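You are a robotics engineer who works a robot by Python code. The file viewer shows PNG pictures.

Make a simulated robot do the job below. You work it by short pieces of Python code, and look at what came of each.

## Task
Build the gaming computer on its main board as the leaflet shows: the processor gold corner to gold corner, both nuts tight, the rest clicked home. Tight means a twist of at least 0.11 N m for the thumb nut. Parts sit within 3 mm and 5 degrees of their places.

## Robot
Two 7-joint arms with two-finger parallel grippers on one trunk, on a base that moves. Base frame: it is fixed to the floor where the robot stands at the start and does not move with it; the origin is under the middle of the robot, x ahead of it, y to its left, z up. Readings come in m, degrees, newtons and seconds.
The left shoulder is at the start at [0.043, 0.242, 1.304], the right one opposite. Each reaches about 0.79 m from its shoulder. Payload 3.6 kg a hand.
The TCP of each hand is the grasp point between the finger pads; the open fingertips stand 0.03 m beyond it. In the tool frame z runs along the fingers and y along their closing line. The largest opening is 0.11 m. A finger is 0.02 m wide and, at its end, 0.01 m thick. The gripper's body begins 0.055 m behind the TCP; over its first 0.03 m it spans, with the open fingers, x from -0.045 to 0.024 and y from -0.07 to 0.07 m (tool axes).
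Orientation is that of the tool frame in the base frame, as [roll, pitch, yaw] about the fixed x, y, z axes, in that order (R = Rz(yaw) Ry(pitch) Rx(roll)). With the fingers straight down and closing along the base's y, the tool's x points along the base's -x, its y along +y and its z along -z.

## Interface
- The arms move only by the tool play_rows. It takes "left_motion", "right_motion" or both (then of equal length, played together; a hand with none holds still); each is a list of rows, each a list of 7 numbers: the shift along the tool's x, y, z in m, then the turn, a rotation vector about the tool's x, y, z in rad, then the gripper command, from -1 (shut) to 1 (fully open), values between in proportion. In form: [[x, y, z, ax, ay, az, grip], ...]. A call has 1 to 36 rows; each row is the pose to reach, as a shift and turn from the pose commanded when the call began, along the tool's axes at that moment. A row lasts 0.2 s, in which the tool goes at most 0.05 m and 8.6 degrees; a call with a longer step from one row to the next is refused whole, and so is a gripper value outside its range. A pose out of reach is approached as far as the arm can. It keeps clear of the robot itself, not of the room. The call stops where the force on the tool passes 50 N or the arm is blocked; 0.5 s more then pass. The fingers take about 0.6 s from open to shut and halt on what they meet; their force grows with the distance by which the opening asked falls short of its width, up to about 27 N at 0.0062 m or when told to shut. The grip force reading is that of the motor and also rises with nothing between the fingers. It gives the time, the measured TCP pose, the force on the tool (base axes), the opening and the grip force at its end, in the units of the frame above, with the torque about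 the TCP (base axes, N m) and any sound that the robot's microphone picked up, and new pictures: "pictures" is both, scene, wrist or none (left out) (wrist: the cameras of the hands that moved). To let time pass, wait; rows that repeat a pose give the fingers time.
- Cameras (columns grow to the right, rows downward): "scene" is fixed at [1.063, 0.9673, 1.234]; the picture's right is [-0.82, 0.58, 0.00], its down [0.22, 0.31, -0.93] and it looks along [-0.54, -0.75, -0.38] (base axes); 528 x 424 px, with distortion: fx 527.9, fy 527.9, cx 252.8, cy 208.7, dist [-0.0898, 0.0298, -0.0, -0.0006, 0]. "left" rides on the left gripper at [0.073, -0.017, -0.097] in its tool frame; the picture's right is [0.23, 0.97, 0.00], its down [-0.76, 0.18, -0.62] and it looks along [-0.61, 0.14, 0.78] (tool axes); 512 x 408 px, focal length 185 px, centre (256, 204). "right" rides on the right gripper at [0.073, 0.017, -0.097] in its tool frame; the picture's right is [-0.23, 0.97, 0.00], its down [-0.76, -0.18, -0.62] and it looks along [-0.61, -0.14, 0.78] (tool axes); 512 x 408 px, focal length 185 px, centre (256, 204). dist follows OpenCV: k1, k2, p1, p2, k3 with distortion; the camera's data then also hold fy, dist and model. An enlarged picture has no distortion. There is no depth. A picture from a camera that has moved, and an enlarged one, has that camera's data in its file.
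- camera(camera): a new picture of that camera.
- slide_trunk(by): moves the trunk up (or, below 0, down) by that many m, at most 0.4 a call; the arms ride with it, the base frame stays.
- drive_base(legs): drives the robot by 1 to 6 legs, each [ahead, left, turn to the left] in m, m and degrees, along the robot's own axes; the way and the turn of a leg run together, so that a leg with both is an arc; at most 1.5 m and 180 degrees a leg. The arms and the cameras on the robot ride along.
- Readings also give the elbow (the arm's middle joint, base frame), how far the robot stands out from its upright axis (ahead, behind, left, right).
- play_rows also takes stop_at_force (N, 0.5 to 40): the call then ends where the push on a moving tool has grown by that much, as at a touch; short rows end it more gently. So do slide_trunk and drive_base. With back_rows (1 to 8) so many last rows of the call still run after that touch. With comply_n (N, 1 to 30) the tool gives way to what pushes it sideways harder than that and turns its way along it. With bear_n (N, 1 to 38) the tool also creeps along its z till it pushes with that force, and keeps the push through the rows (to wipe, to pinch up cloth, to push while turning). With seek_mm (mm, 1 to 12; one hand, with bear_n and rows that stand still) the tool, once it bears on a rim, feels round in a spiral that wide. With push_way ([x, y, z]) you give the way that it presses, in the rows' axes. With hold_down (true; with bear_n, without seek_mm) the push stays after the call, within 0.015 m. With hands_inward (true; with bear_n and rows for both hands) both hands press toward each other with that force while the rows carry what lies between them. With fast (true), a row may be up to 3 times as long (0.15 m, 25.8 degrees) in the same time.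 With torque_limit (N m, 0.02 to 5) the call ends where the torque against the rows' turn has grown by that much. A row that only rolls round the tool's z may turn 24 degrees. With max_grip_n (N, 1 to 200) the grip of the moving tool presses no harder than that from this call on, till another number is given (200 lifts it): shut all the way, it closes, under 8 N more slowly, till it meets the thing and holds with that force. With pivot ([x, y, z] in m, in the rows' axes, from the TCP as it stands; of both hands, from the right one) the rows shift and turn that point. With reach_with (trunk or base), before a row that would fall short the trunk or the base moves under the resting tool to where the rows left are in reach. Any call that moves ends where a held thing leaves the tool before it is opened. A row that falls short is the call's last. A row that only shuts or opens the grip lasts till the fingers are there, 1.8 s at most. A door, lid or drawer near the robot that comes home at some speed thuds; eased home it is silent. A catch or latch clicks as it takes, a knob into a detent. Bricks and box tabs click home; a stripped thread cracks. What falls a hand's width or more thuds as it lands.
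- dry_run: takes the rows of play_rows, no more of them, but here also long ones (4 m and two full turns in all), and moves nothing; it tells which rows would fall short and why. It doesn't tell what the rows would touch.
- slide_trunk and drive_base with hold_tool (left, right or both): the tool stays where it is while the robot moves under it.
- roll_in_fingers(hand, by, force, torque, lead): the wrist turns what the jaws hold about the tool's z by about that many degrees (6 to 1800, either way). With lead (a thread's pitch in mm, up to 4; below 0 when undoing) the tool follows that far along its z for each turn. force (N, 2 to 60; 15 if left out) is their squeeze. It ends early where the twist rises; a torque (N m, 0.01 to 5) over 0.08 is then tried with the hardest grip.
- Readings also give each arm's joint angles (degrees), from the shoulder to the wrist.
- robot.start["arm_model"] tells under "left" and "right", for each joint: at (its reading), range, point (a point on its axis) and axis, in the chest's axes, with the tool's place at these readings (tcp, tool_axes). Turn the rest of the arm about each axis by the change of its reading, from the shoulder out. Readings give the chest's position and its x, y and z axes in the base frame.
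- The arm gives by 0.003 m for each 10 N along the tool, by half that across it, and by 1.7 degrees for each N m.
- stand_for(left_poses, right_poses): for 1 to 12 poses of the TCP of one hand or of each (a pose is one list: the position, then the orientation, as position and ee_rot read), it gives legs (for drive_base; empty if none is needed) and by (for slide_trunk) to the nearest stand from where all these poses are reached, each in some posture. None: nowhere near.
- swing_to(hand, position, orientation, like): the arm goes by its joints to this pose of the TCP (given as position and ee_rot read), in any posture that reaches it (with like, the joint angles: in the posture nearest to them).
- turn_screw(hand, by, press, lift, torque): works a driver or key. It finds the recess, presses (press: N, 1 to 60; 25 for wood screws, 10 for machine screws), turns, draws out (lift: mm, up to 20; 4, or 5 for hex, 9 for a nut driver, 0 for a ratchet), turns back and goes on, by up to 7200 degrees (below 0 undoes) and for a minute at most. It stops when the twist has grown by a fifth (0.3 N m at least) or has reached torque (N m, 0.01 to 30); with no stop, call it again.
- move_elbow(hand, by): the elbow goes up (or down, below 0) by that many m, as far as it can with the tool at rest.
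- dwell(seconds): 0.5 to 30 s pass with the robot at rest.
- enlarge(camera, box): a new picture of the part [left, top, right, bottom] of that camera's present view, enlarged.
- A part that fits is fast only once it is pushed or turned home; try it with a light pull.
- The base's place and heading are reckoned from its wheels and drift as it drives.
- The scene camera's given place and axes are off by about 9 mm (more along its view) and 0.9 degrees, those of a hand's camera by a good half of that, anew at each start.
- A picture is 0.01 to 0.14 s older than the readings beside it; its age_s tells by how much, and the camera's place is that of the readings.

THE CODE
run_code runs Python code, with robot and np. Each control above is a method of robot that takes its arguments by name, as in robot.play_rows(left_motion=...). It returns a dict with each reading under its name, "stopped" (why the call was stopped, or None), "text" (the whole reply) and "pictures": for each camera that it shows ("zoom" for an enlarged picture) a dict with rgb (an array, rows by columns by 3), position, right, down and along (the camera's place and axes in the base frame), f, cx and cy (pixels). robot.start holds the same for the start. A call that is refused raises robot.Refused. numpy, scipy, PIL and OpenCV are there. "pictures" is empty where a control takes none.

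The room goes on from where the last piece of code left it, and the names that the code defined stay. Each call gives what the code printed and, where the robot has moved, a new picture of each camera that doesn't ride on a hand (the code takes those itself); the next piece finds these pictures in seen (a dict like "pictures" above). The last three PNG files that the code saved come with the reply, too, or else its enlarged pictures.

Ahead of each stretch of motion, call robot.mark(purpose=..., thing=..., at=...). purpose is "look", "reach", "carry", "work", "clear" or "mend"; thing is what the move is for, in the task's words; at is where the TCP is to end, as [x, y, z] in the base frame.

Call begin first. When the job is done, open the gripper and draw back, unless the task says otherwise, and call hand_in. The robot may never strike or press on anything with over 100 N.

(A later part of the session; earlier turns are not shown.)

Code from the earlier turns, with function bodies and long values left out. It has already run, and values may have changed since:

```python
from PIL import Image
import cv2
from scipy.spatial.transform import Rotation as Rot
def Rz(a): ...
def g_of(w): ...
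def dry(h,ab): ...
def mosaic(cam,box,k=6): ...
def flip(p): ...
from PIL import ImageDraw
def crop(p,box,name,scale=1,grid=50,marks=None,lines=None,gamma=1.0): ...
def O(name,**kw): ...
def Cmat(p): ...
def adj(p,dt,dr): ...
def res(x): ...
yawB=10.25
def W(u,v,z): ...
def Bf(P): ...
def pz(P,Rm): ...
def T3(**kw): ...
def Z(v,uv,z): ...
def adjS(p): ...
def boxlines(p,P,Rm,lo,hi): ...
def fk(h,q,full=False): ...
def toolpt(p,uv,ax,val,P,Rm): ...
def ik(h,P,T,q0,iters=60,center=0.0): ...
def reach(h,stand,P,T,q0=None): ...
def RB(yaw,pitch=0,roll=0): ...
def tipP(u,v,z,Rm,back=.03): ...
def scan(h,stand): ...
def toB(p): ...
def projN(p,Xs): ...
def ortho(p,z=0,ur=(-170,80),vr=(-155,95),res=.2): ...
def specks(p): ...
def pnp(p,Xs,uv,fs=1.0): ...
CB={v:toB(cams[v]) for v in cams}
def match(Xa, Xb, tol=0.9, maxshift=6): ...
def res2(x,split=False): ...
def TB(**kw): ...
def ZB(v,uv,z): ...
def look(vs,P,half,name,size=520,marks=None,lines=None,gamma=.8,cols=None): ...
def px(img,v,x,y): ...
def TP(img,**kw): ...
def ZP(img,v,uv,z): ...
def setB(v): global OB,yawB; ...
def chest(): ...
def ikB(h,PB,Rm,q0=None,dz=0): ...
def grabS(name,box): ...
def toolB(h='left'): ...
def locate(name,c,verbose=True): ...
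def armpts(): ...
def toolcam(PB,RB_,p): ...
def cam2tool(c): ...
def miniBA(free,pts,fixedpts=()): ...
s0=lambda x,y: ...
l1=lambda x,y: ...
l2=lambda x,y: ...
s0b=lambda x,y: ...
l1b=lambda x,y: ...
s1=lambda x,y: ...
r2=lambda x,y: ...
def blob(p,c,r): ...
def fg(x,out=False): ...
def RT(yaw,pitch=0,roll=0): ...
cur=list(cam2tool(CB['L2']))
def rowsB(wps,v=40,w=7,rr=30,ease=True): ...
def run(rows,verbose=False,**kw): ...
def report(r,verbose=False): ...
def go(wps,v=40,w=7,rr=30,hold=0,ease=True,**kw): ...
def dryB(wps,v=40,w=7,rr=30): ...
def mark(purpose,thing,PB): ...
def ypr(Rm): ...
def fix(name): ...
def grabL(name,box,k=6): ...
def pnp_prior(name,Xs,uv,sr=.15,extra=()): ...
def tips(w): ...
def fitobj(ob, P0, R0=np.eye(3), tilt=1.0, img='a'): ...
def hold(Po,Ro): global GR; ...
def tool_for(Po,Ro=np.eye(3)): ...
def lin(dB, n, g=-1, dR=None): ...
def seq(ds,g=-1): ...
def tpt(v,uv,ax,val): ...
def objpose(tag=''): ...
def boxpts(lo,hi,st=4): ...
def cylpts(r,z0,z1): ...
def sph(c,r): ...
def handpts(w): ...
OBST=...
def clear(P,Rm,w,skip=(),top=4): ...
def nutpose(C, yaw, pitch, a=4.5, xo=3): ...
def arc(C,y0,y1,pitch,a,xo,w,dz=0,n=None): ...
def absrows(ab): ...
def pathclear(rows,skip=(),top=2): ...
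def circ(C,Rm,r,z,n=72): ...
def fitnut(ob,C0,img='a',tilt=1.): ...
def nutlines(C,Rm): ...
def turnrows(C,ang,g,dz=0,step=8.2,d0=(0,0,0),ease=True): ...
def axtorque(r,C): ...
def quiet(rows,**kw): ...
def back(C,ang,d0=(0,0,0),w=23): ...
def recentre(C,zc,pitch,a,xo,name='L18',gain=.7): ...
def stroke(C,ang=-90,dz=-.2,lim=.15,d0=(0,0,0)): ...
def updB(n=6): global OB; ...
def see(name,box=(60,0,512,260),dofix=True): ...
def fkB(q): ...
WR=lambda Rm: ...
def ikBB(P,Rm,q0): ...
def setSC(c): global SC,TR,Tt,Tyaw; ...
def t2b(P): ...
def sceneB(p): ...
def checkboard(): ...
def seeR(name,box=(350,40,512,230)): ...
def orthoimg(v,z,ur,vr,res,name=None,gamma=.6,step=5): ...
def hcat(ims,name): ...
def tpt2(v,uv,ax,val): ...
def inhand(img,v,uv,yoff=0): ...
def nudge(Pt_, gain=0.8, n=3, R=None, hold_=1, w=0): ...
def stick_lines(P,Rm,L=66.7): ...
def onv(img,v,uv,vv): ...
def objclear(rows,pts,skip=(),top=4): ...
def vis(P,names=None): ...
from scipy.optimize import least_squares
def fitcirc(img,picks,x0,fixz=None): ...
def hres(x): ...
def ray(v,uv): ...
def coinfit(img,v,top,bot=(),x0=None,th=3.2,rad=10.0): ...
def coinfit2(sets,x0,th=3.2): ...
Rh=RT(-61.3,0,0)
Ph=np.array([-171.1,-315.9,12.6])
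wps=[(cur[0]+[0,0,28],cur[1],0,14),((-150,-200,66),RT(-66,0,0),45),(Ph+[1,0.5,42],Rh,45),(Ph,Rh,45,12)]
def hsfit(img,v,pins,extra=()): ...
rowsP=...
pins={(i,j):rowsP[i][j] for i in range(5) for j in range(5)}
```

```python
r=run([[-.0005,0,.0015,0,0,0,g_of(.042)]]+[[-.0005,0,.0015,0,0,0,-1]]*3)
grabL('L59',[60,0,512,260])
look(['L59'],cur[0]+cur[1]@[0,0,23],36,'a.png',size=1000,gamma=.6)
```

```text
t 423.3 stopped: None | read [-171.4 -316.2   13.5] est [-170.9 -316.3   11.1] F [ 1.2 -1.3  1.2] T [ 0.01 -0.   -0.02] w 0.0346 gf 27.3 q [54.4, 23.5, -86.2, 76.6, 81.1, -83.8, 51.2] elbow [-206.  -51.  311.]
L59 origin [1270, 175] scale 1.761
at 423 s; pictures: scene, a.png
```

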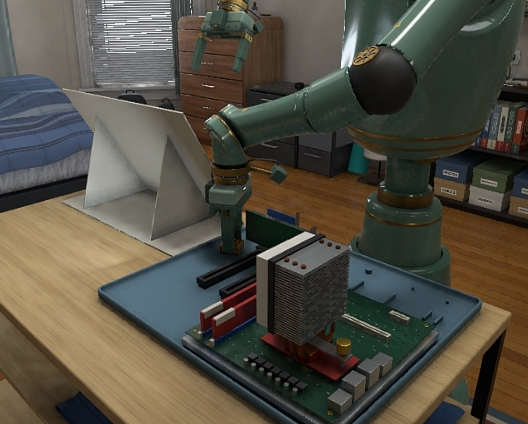

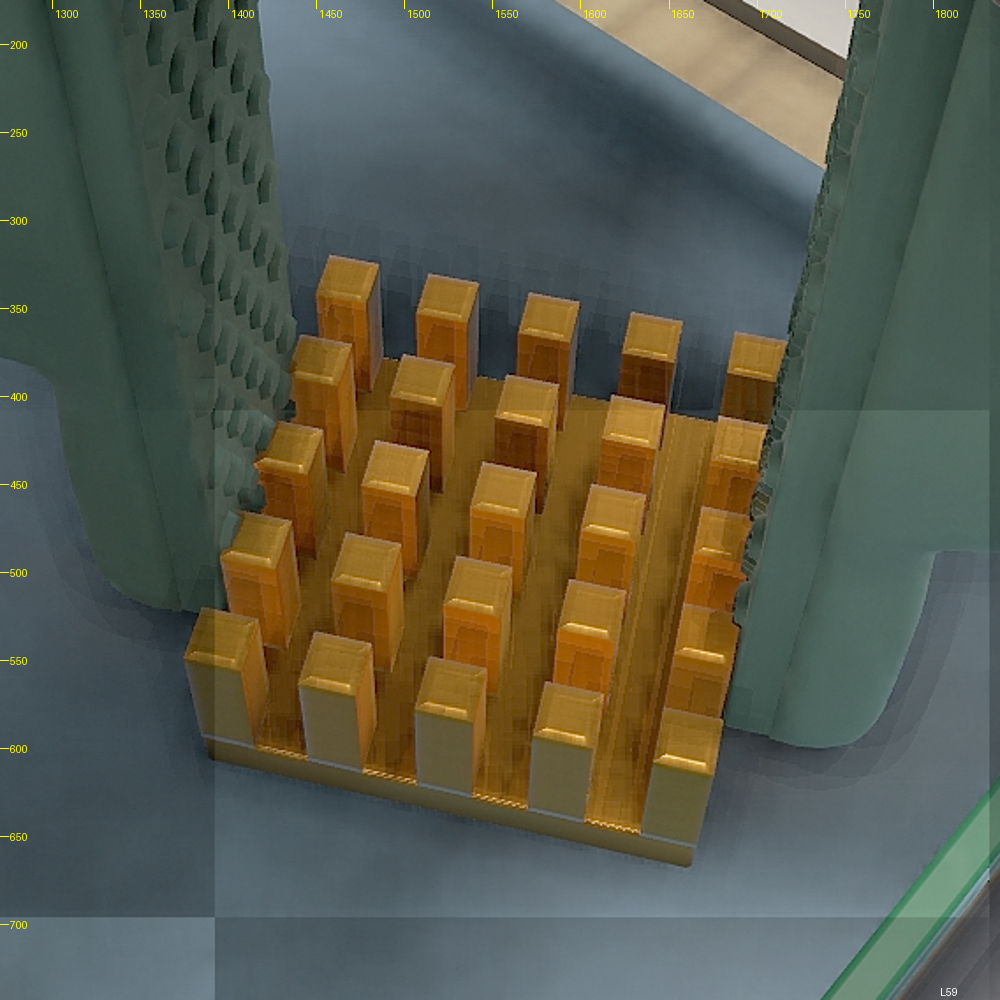

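```python
rowsP=[[(349,278),(449,297),(550,316),(652,335),(757,355)],[(321,358),(423,379),(527,400),(633,421),(741,442)],[(291,444),(397,466),(505,488),(614,510),(725,533)],[(258,537),(368,560),(479,583),(592,607),(707,632)],[(223,635),(337,659),(452,685),(570,710),(689,738)]]
pins={(i,j):rowsP[i][j] for i in range(5) for j in range(5)}
xh=hsfit('a','L59',pins,[((18,18,0),(210,760)),((18,-18,0),(691,868))])
cur[0][2]=-23.8+xh[2]
# object frame: such that identity in B means the hand has yaw -90
R90=RT(-90,0,0)
GR=(xh[:3].copy(),Rot.from_rotvec(xh[3:]).as_matrix()@R90.T);objpose()
FR=np.array([-137.37,-118.15])
Pt,Rt=tool_for((*FR,7.5));print(Pt,ypr(Rt))
wps=[(cur[0]+[1,1,34],cur[1],0,12),((-150,-200,70),RT(-80,0,0),0),(Pt+[0,0,18],Rt,0),(Pt,Rt,0,8)]
rows=rowsB(wps,v=36,rr=20);HELD=35
hsb=boxpts((-18,-18,0),(18,18,16),2)
objclear(rows,hsb,skip=('floor',));pathclear(rows,top=3);d=robot.dry_run(left_motion=rows)['text'];print(len(rows),d)
mark('carry','heat sink',Pt)
if 'every row' in d:
    r=run(rows+[rows[-1]]);see('L60');objpose()
    look(['L60'],(*FR,14),36,'a.png',size=1000,gamma=.55)
```

```text
base centre in tool [-0.63  0.07 38.28] [-0.13  0.18  0.  ] rms px 0.35
 object [-170.5  -316.85  -23.8 ] [ 0.21 -0.09 28.7 ]
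[-137.3515 -117.4046   45.7752] [-90.     0.18   0.13]
load [(18.1, 'gpuT', 0), (18.2, 'gpuT', 0), (18.4, 'gpuT', 1), (18.5, 'gpuT', 1), (18.7, 'gpuT', 2), (18.8, 'gpuT', 2), (20.0, 'gpuT', 3), (21.2, 'gpuT', 3), (24.3, 'gpuT', 4), (27.5, 'gpuT', 4), (30.8, 'gpuT', 5), (34.2, 'gpuT', 5), (37.6, 'gpuT', 6), (41.0, 'gpuT', 6), (32.6, 'board', 7), (29.7, 'board', 7), (28.3, 'board', 8), (27.1, 'board', 8), (24.8, 'board', 9), (22.6, 'board', 9), (18.8, 'board', 10), (15.1, 'board', 10), (12.4, 'board', 11), (9.8, 'board', 11), (8.6, 'board', 12), (7.5, 'board', 12)]
clearance [(8.8, 'shank', 'gpuT', 0), (9.0, 'shank', 'gpuT', 1), (9.4, 'shank', 'gpuT', 2), (12.2, 'shank', 'gpuT', 3), (14.8, 'tips', 'board', 12)]
13 every row is in reach
t 426.2 stopped: None | read [-137.2 -117.8   43.5] est [-137.4 -117.4   45.8] F [ 0.4 -1.5  0.6] T [-0.03  0.05 -0.02] w 0.0346 gf 27.4 q [50.8, 58.5, -85.8, 101.5, 80.8, -74.3, 10.6] elbow [-209.  130.  370.]
L60 specks 38 median err 0.23 spread [222. 134.]
seen [-137.32 -116.61   43.32] [-90.16   0.64   0.01] est was [-137.35 -117.4    45.78] [-90.     0.18   0.13]
 object [-137.27 -117.66    5.05] [-0.46 -0.12 -0.16]
L60 origin [1283, 204] scale 1.832
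at 426 s; pictures: scene, a.png
```

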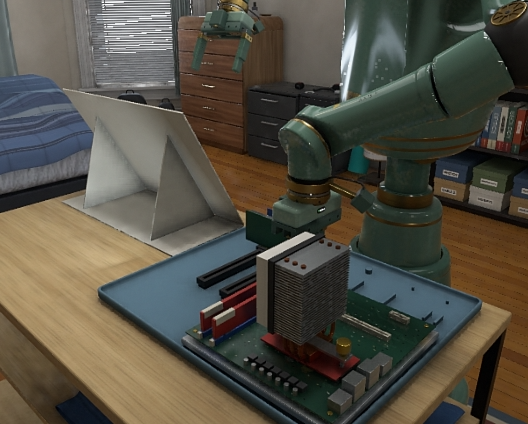

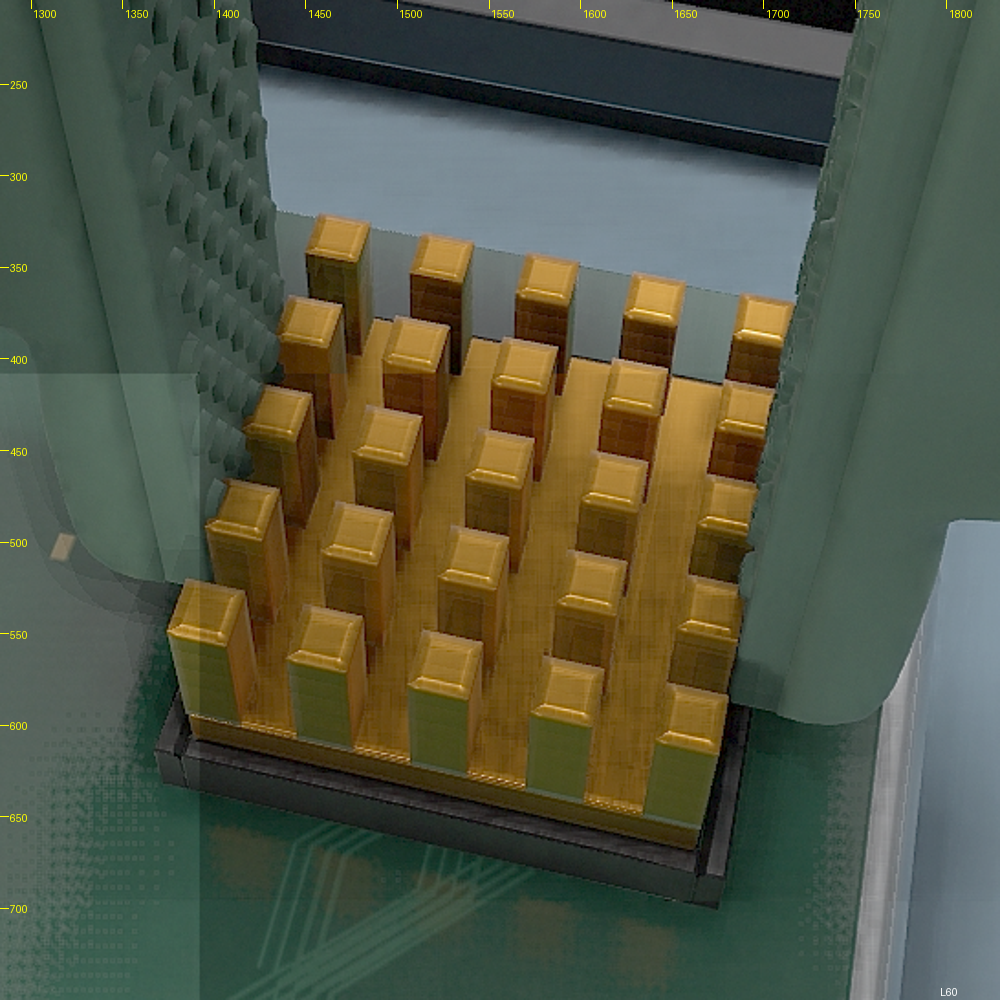

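```python
def sq(c,h,z,Rm=np.eye(3)): return [np.r_[c[:2],z]+Rm@np.array([a*h,b*h,0]) for a,b in((1,1),(1,-1),(-1,-1),(-1,1),(1,1))]
Po,Ro=objpose()
look(['L60'],(FR[0]+18,FR[1]+18,5),5,'a.png',size=800,gamma=.45,lines=[sq(FR,18.3,5)])
look(['L60'],(FR[0]-18,FR[1]+18,5),5,'b.png',size=800,gamma=.45,lines=[sq(FR,18.3,5)])
seeR('R19');look(['R19'],(*FR,8),36,'c.png',size=1000,gamma=.5)
```

```text
object [-137.27 -117.66    5.05] [-0.46 -0.12 -0.16]
L60 origin [1352, 564] scale 10.526
L60 origin [1624, 623] scale 10.127
R19 specks 11 median err 0.13 spread [116. 174.]
R19 origin [397, 635] scale 5.714
at 426 s; pictures: a.png, b.png, c.png
```

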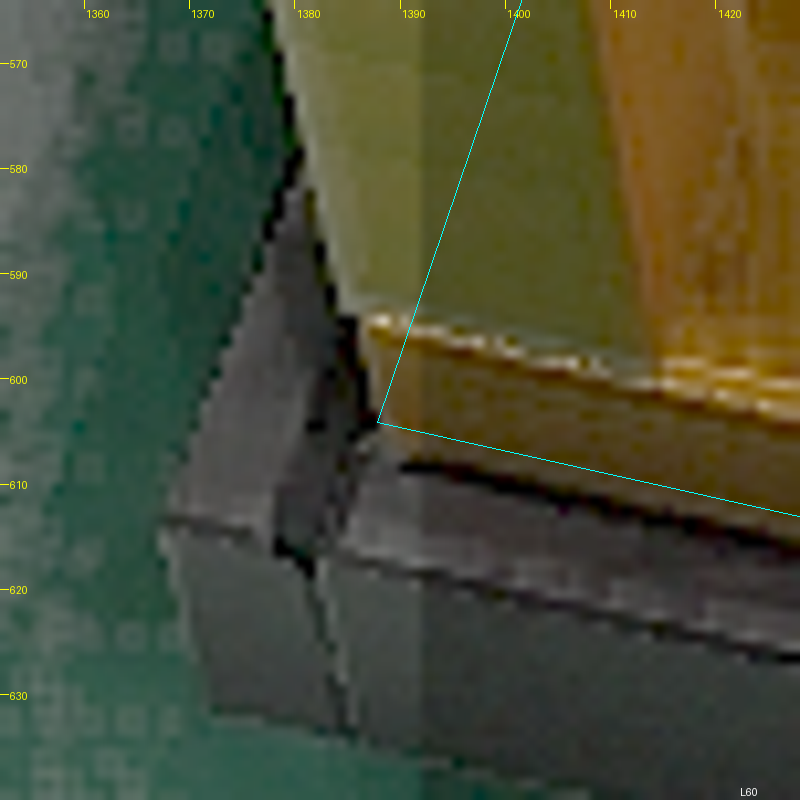

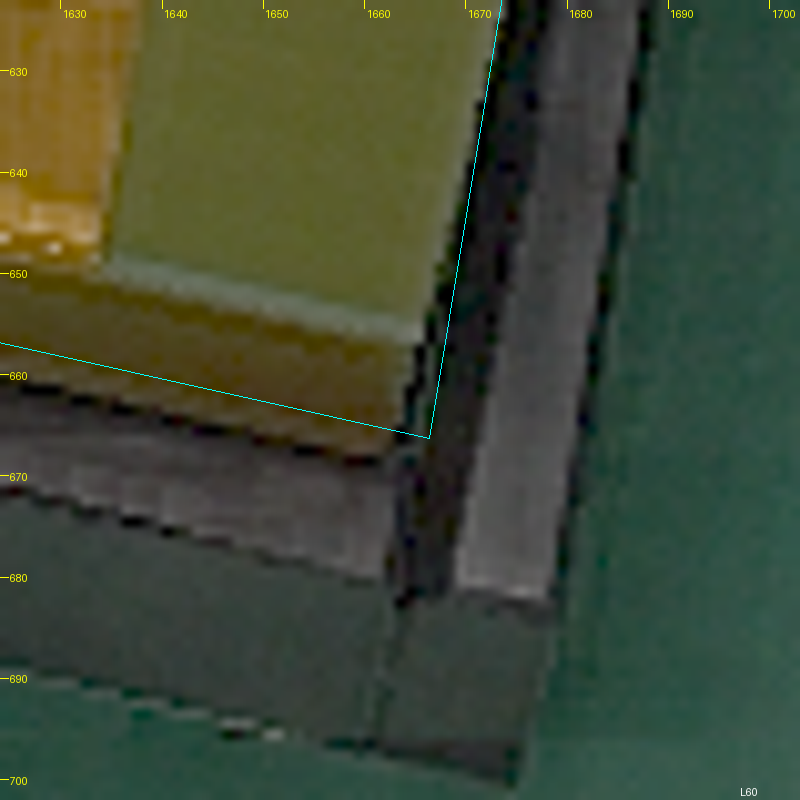

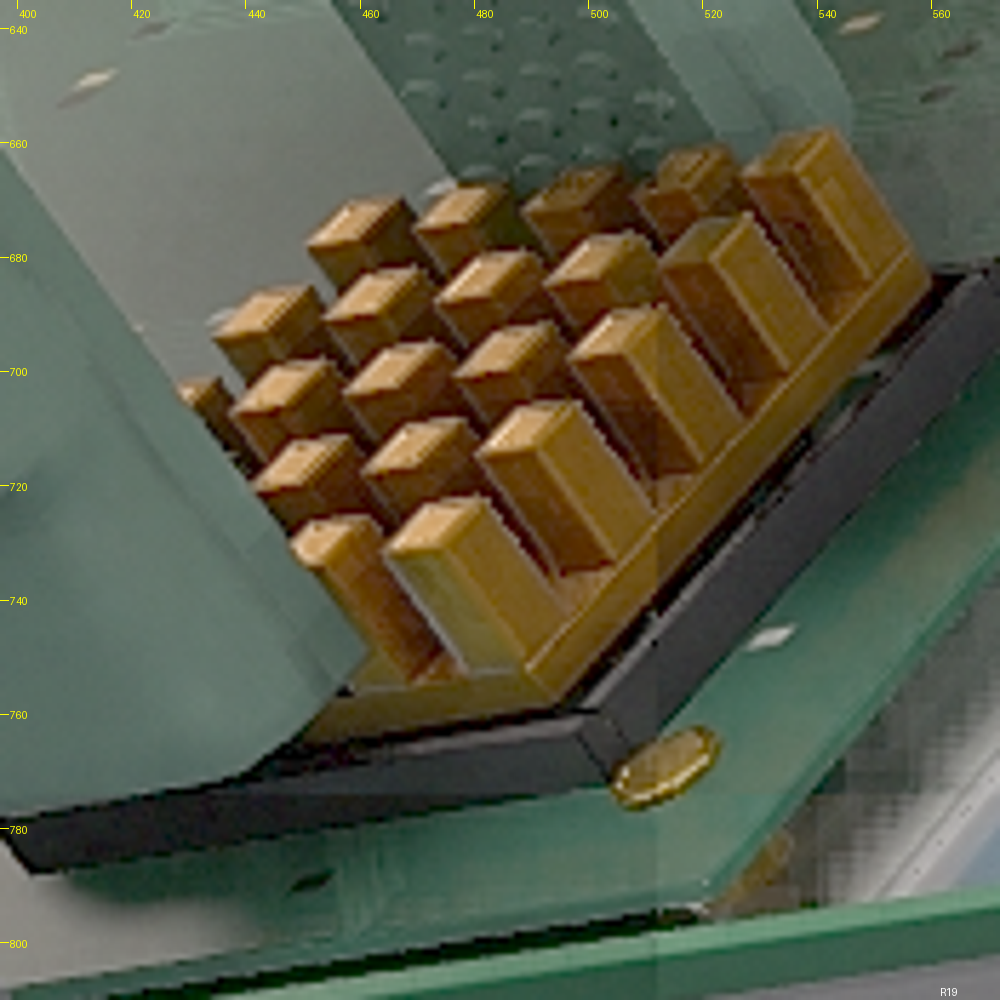

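```python
mark('work','heat sink',(*FR,41))
rv=list(cur[1].T@np.radians([.3,.1,.1]))
sh=lambda d:list(map(float,cur[1].T@np.array(d,float)/1000))+[float(a) for a in rv]+[-1.]
r=run([sh((0,-.6,0)),sh((0,-.7,-.5)),sh((0,-.7,-1.2)),sh((0,-.7,-1.8)),sh((0,-.7,-1.8))])
see('L61');objpose()
look(['L61'],(*FR,14),36,'a.png',size=900,gamma=.55)
```

```text
t 427.3 stopped: None | read [-139.  -119.5   41.6] est [-137.3 -117.3   41.5] F [ 3.  -0.8  1. ] T [-0.01 -0.08  0.02] w 0.0346 gf 26.5 q [51.0, 57.9, -86.0, 101.3, 80.6, -75.3, 11.7] elbow [-206.  123.  368.]
L61 specks 37 median err 0.21 spread [219. 134.]
seen [-137.8  -117.6    41.94] [-90.06  -0.07  -0.16] est was [-137.32 -117.31   41.52] [-90.06   0.34   0.12]
 object [-137.63 -118.18    3.66] [ 0.24 -0.29 -0.06]
L61 origin [1277, 199] scale 1.630
at 427 s; pictures: scene, a.png
```

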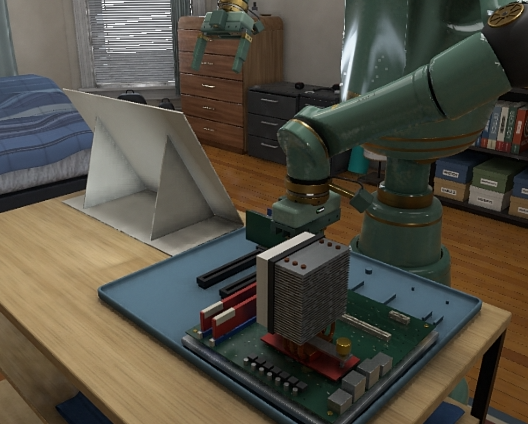

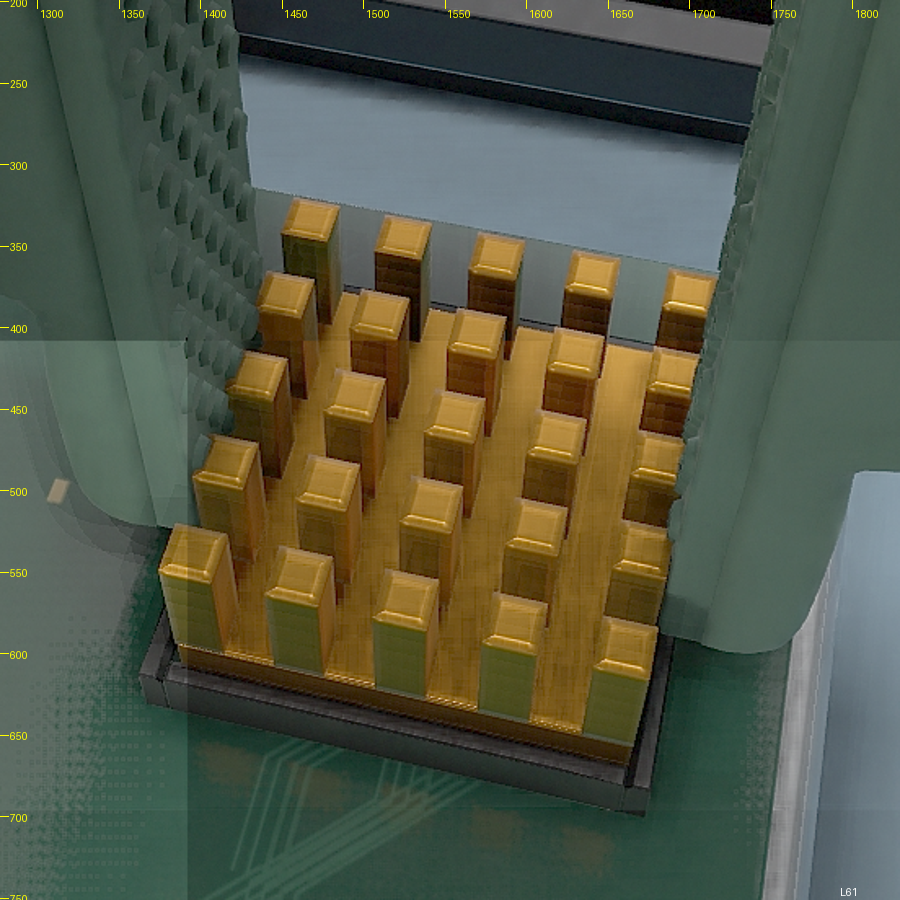

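```python
r=run(seq([(0.3,0,-.5)]*7),bear_n=18)
see('L62');objpose()
look(['L62'],(*FR,14),36,'a.png',size=700,gamma=.55)
```

```text
(pose taken from the reading)
t 428.9 stopped: None | read [-136.2 -120.2   39.8] est [-136.2 -120.2   39.8] F [ 0.4  0.9 16.1] T [ 0.04  0.09 -0.04] w 0.0346 gf 27.3 q [50.8, 57.7, -85.9, 100.7, 80.8, -75.0, 11.0] elbow [-206.  121.  368.]
heard: snap
L62 specks 37 median err 0.19 spread [219. 134.]
seen [-137.37 -117.8    40.88] [-90.07   0.01  -0.06] est was [-136.25 -120.18   39.81] [-89.54   0.1   -0.  ]
 object [-137.26 -118.43    2.61] [ 0.17 -0.2  -0.07]
L62 origin [1277, 195] scale 1.259
at 429 s; pictures: scene, a.png
```

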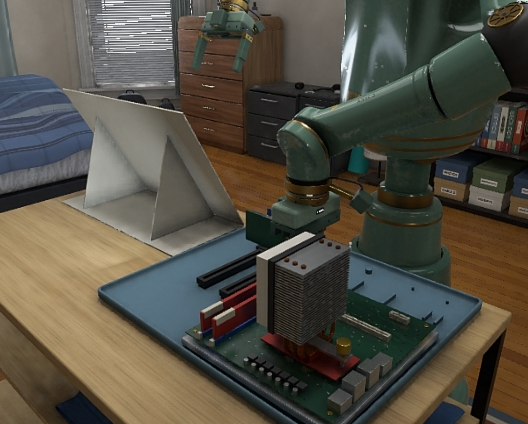

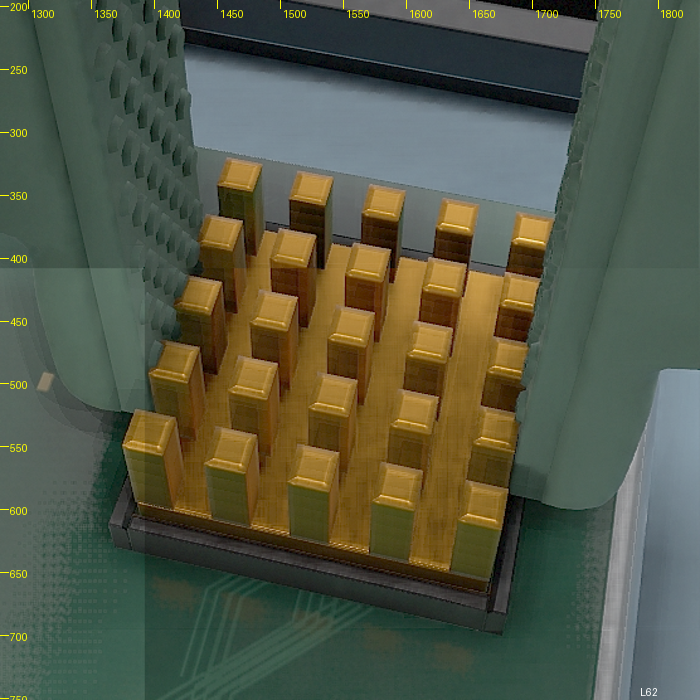

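```python
P0=cur[0].copy()
d=16.5/2.6+1.4
r=quiet([[0,0,-d*s/1000,0,0,0,-1] for s in(.3,.65,1,1,1)]);Fm=Rz(-yawB)@r['left_mean force'];print(d,Fm)
cur[0]=P0
see('L63');objpose()
print([x[:2] for x in vis((-92.6,55,8))][:16]);print([x[:2] for x in vis((-92.6,-28,8))][:16]);print([x[:2] for x in vis((-145,58,8))][:16])
ims=[orthoimg(v,8,(-152,-85),(-35,66),0.11,gamma=.7) for v in ['L57','L22','L27','L18']]
w,h=ims[0].size;o=Image.new('RGB',(2*w,2*h))
for i,im in enumerate(ims): o.paste(im,((i%2)*w,(i//2)*h))
o.save('a.png')
```

```text
7.746153846153845 [ 1.4364 -1.8518 -1.51  ]
L63 specks 37 median err 0.22 spread [219. 134.]
seen [-137.35 -117.77   40.88] [-90.07   0.04  -0.02] est was [-137.37 -117.8    40.88] [-90.07   0.01  -0.06]
 object [-137.27 -118.43    2.61] [ 0.14 -0.15 -0.08]
[(np.float64(11.5), 'L6'), (np.float64(11.5), 'L12'), (np.float64(11.4), 'L7'), (np.float64(11.2), 'L5'), (np.float64(11.0), 'L55'), (np.float64(11.0), 'L54'), (np.float64(11.0), 'L53'), (np.float64(11.0), 'L52'), (np.float64(10.9), 'L56'), (np.float64(10.8), 'L57'), (np.float64(10.7), 'L8'), (np.float64(10.7), 'L51'), (np.float64(10.7), 'L4'), (np.float64(9.6), 'L11'), (np.float64(9.1), 'L10'), (np.float64(8.8), 'L46')]
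[(np.float64(11.1), 'L63'), (np.float64(11.1), 'L62'), (np.float64(11.0), 'L61'), (np.float64(10.9), 'L60'), (np.float64(9.9), 'L46'), (np.float64(9.8), 'L45'), (np.float64(9.8), 'L40'), (np.float64(9.8), 'L39'), (np.float64(9.7), 'L38'), (np.float64(9.5), 'L35'), (np.float64(9.5), 'L34'), (np.float64(9.5), 'L33'), (np.float64(9.5), 'L32'), (np.float64(9.5), 'L31'), (np.float64(9.4), 'L37'), (np.float64(9.3), 'L44')]
[(np.float64(14.4), 'L9'), (np.float64(11.7), 'L8'), (np.float64(7.5), 'L18'), (np.float64(6.7), 'L15'), (np.float64(6.3), 'L14'), (np.float64(5.9), 'L17'), (np.float64(5.7), 'L19'), (np.float64(5.6), 'L16'), (np.float64(4.3), 'Sb'), (np.float64(4.3), 'S11'), (np.float64(4.3), 'S0'), (np.float64(4.3), 'L21'), (np.float64(3.7), 'L24'), (np.float64(3.7), 'L1'), (np.float64(3.5), 'L25'), (np.float64(2.5), 'R9')]
at 430 s; pictures: scene, a.png
```

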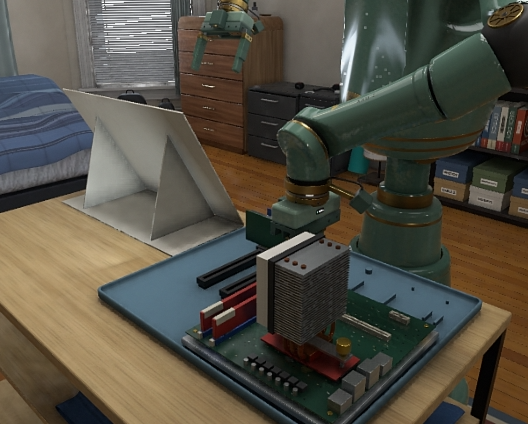

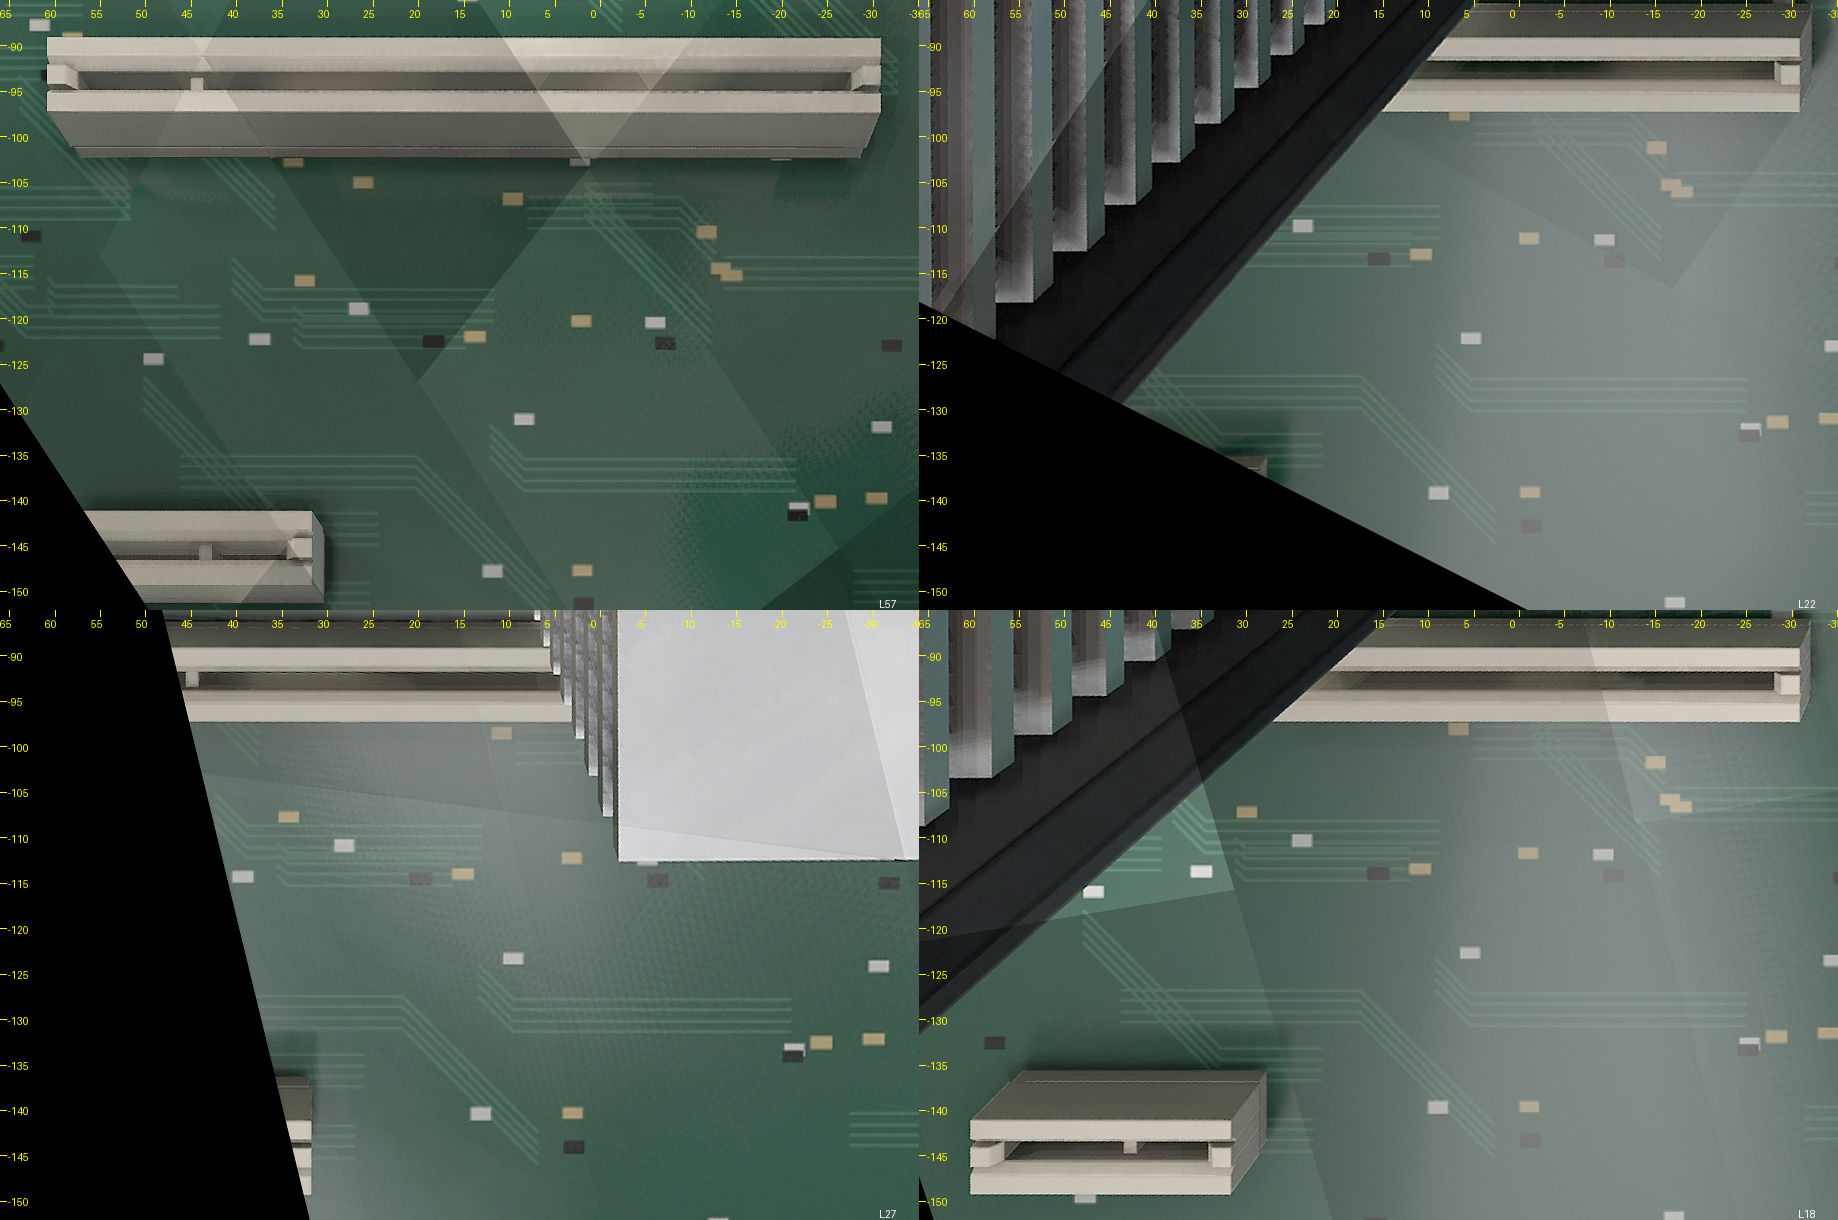

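```python
SLG=np.array([-93.15,15.0]);SLW=np.array([-145.2,46.0])
print([x for x in vis((-213,-205,-18))][:14]);print([x for x in vis((-214,-285,-18))][:14])
def orthou(v,u0,yaw,vr,zr,res,gamma=.55,step=10):
    # picture of the upright plane through (u0, v=-245) turned by yaw; seen from the far side columns run toward +v
    vs=np.arange(vr[0],vr[1],res);zs=np.arange(zr[1],zr[0],-res);V,Z=np.meshgrid(vs,zs)
    U=u0-(V+245)*np.tan(np.radians(yaw));uv=projN(CB[v],np.stack([U,V,Z],-1).reshape(-1,3)).reshape(*V.shape,2).astype(np.float32)
    im=cv2.remap(np.ascontiguousarray(CB[v]['rgb']),uv[...,0],uv[...,1],cv2.INTER_CUBIC);im=Image.fromarray((255*(im/255.)**gamma).astype(np.uint8));d=ImageDraw.Draw(im)
    for a in np.arange(np.ceil(vr[0]/step)*step,vr[1],step): x=(a-vr[0])/res;d.line([(x,0),(x,6)],fill=(255,255,0));d.text((x-12,8),'%g'%a,fill=(255,255,0))
    for a in np.arange(np.ceil(zr[0]/step)*step,zr[1],step): y=(zr[1]-a)/res;d.line([(0,y),(6,y)],fill=(255,255,0));d.text((8,y-5),'%g'%a,fill=(255,255,0))
    d.text((im.width-40,im.height-12),v,fill=(255,255,255));return im
Image.fromarray(CB['L63']['rgb'][::2,::2]).save('b.png')
Image.fromarray(CB['L59']['rgb'][::2,::2]).save('c.png')
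```

```text
[(np.float64(10.7), 'L29', [-189, -267, 123]), (np.float64(9.0), 'L28', [-188, -267, 149]), (np.float64(7.0), 'L2', [-95, -217, 182]), (np.float64(5.3), 'L63', [-152, -44, 138]), (np.float64(5.3), 'L62', [-152, -44, 138]), (np.float64(5.2), 'L61', [-153, -44, 139]), (np.float64(5.2), 'L60', [-152, -42, 140]), (np.float64(5.1), 'L57', [-184, 4, 133]), (np.float64(5.1), 'L56', [-184, 5, 132]), (np.float64(5.1), 'L55', [-184, 5, 132]), (np.float64(5.1), 'L54', [-184, 5, 131]), (np.float64(5.1), 'L53', [-183, 5, 132]), (np.float64(5.1), 'L52', [-182, 5, 132]), (np.float64(5.1), 'L51', [-184, 5, 134])]
[(np.float64(9.8), 'L59', [-219, -259, 108]), (np.float64(9.7), 'L58', [-219, -258, 110]), (np.float64(5.4), 'L13', [16, -202, 223]), (np.float64(5.3), 'L2', [-95, -217, 182]), (np.float64(4.9), 'L25', [-339, -199, 204]), (np.float64(4.3), 'L21', [-150, -67, 262]), (np.float64(4.2), 'L60', [-152, -42, 140]), (np.float64(3.6), 'R0', [-537, -526, 276]), (np.float64(3.4), 'L26', [-14, 24, 203]), (np.float64(3.3), 'L27', [-15, 31, 204]), (np.float64(3.2), 'S26', [444, 327, 420]), (np.float64(3.2), 'S21', [444, 327, 420]), (np.float64(3.2), 'S14', [444, 327, 420]), (np.float64(3.2), 'S13', [444, 327, 420])]
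at 430 s; pictures: b.png, c.png
```

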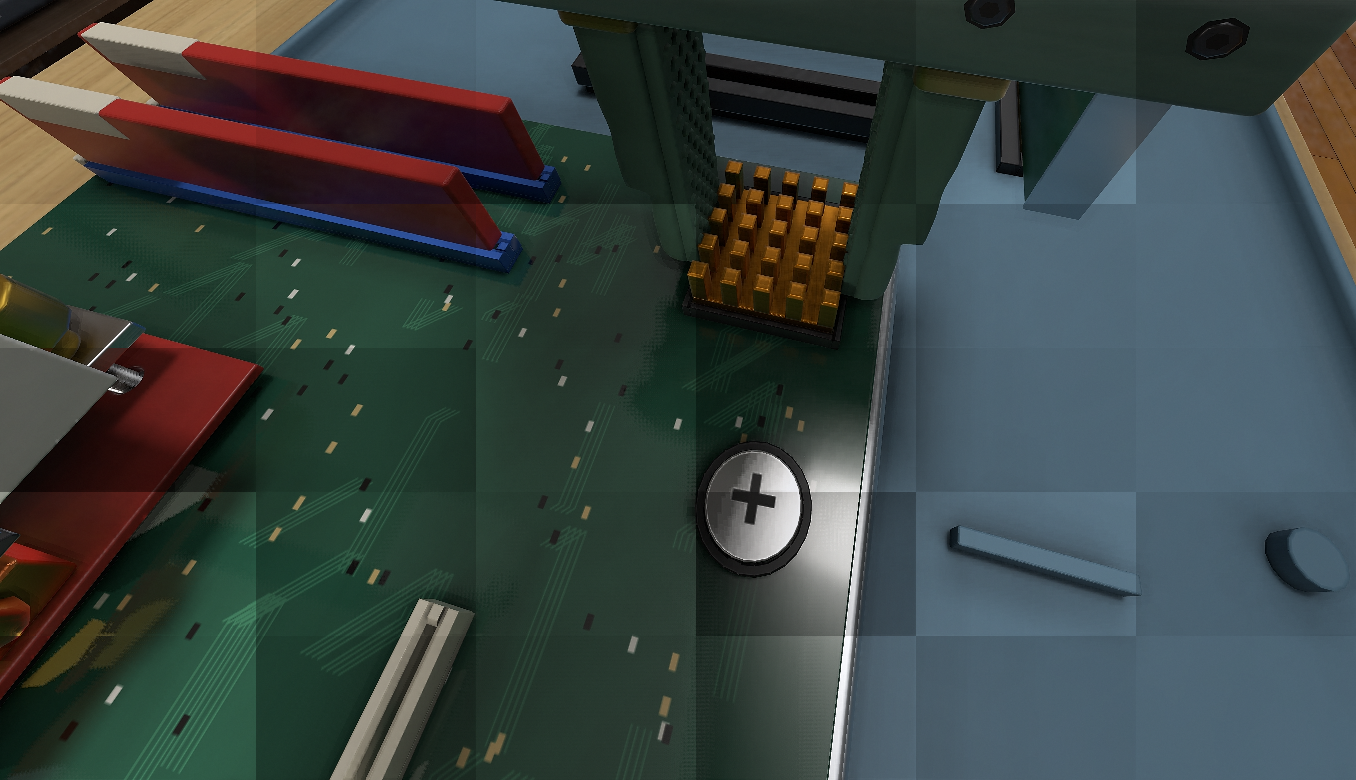

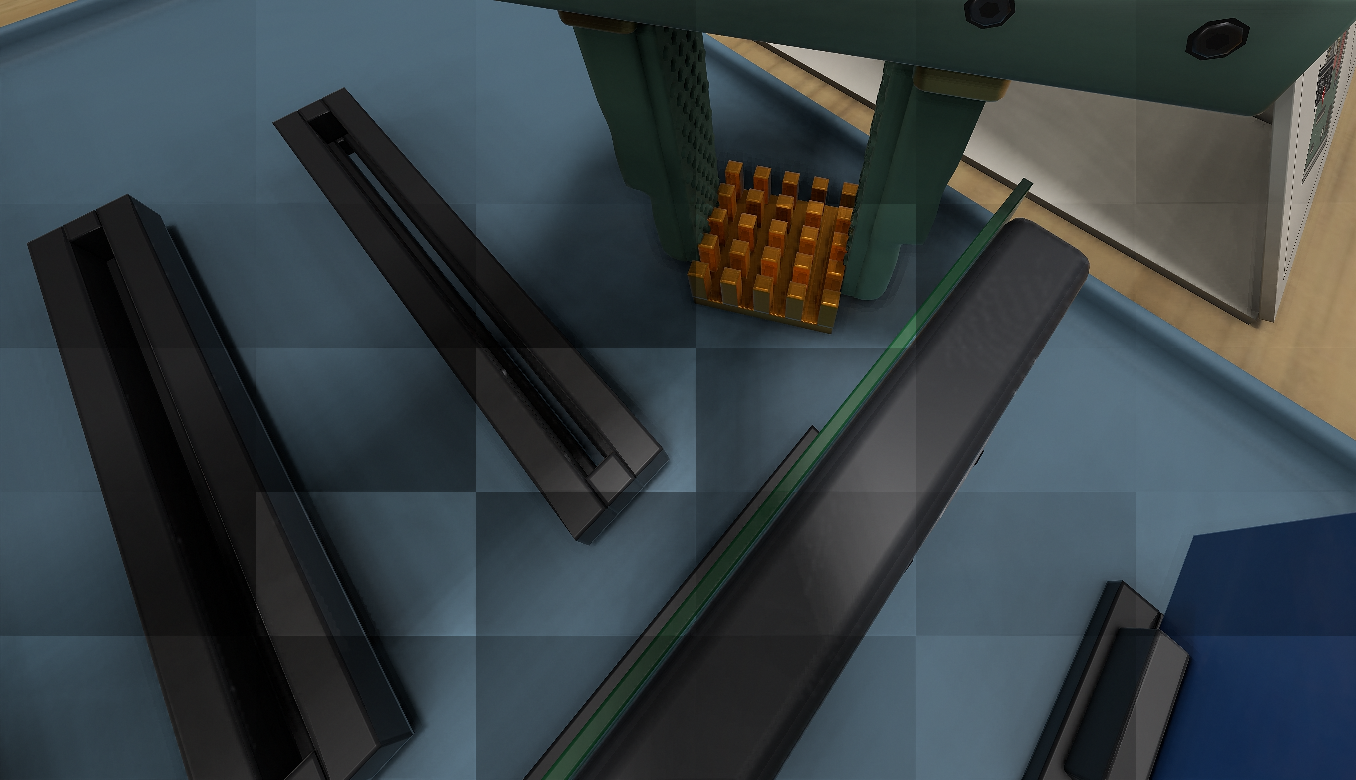

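```python
Tinv=lambda P:TR.T@(np.array(P,float)-Tt)
print(Tinv((-214.8,-322.15,43.7)))
a=orthou('L2',-213.8,0,(-330,-158),(-28,58),.1);b=orthou('S0',-213.8,0,(-330,-158),(-28,58),.1)
o=Image.new('RGB',(a.width,a.height*2));o.paste(a,(0,0));o.paste(b,(0,a.height));o.save('a.png')
look(['L25','R17'],(-222,-168,20),45,'b.png',size=900,gamma=.6)
```

```text
[-213.8393 -323.2065   43.7   ]
L25 origin [1363, 387] scale 1.974
R17 origin [285, 572] scale 3.383
at 430 s; pictures: a.png, b.png
```

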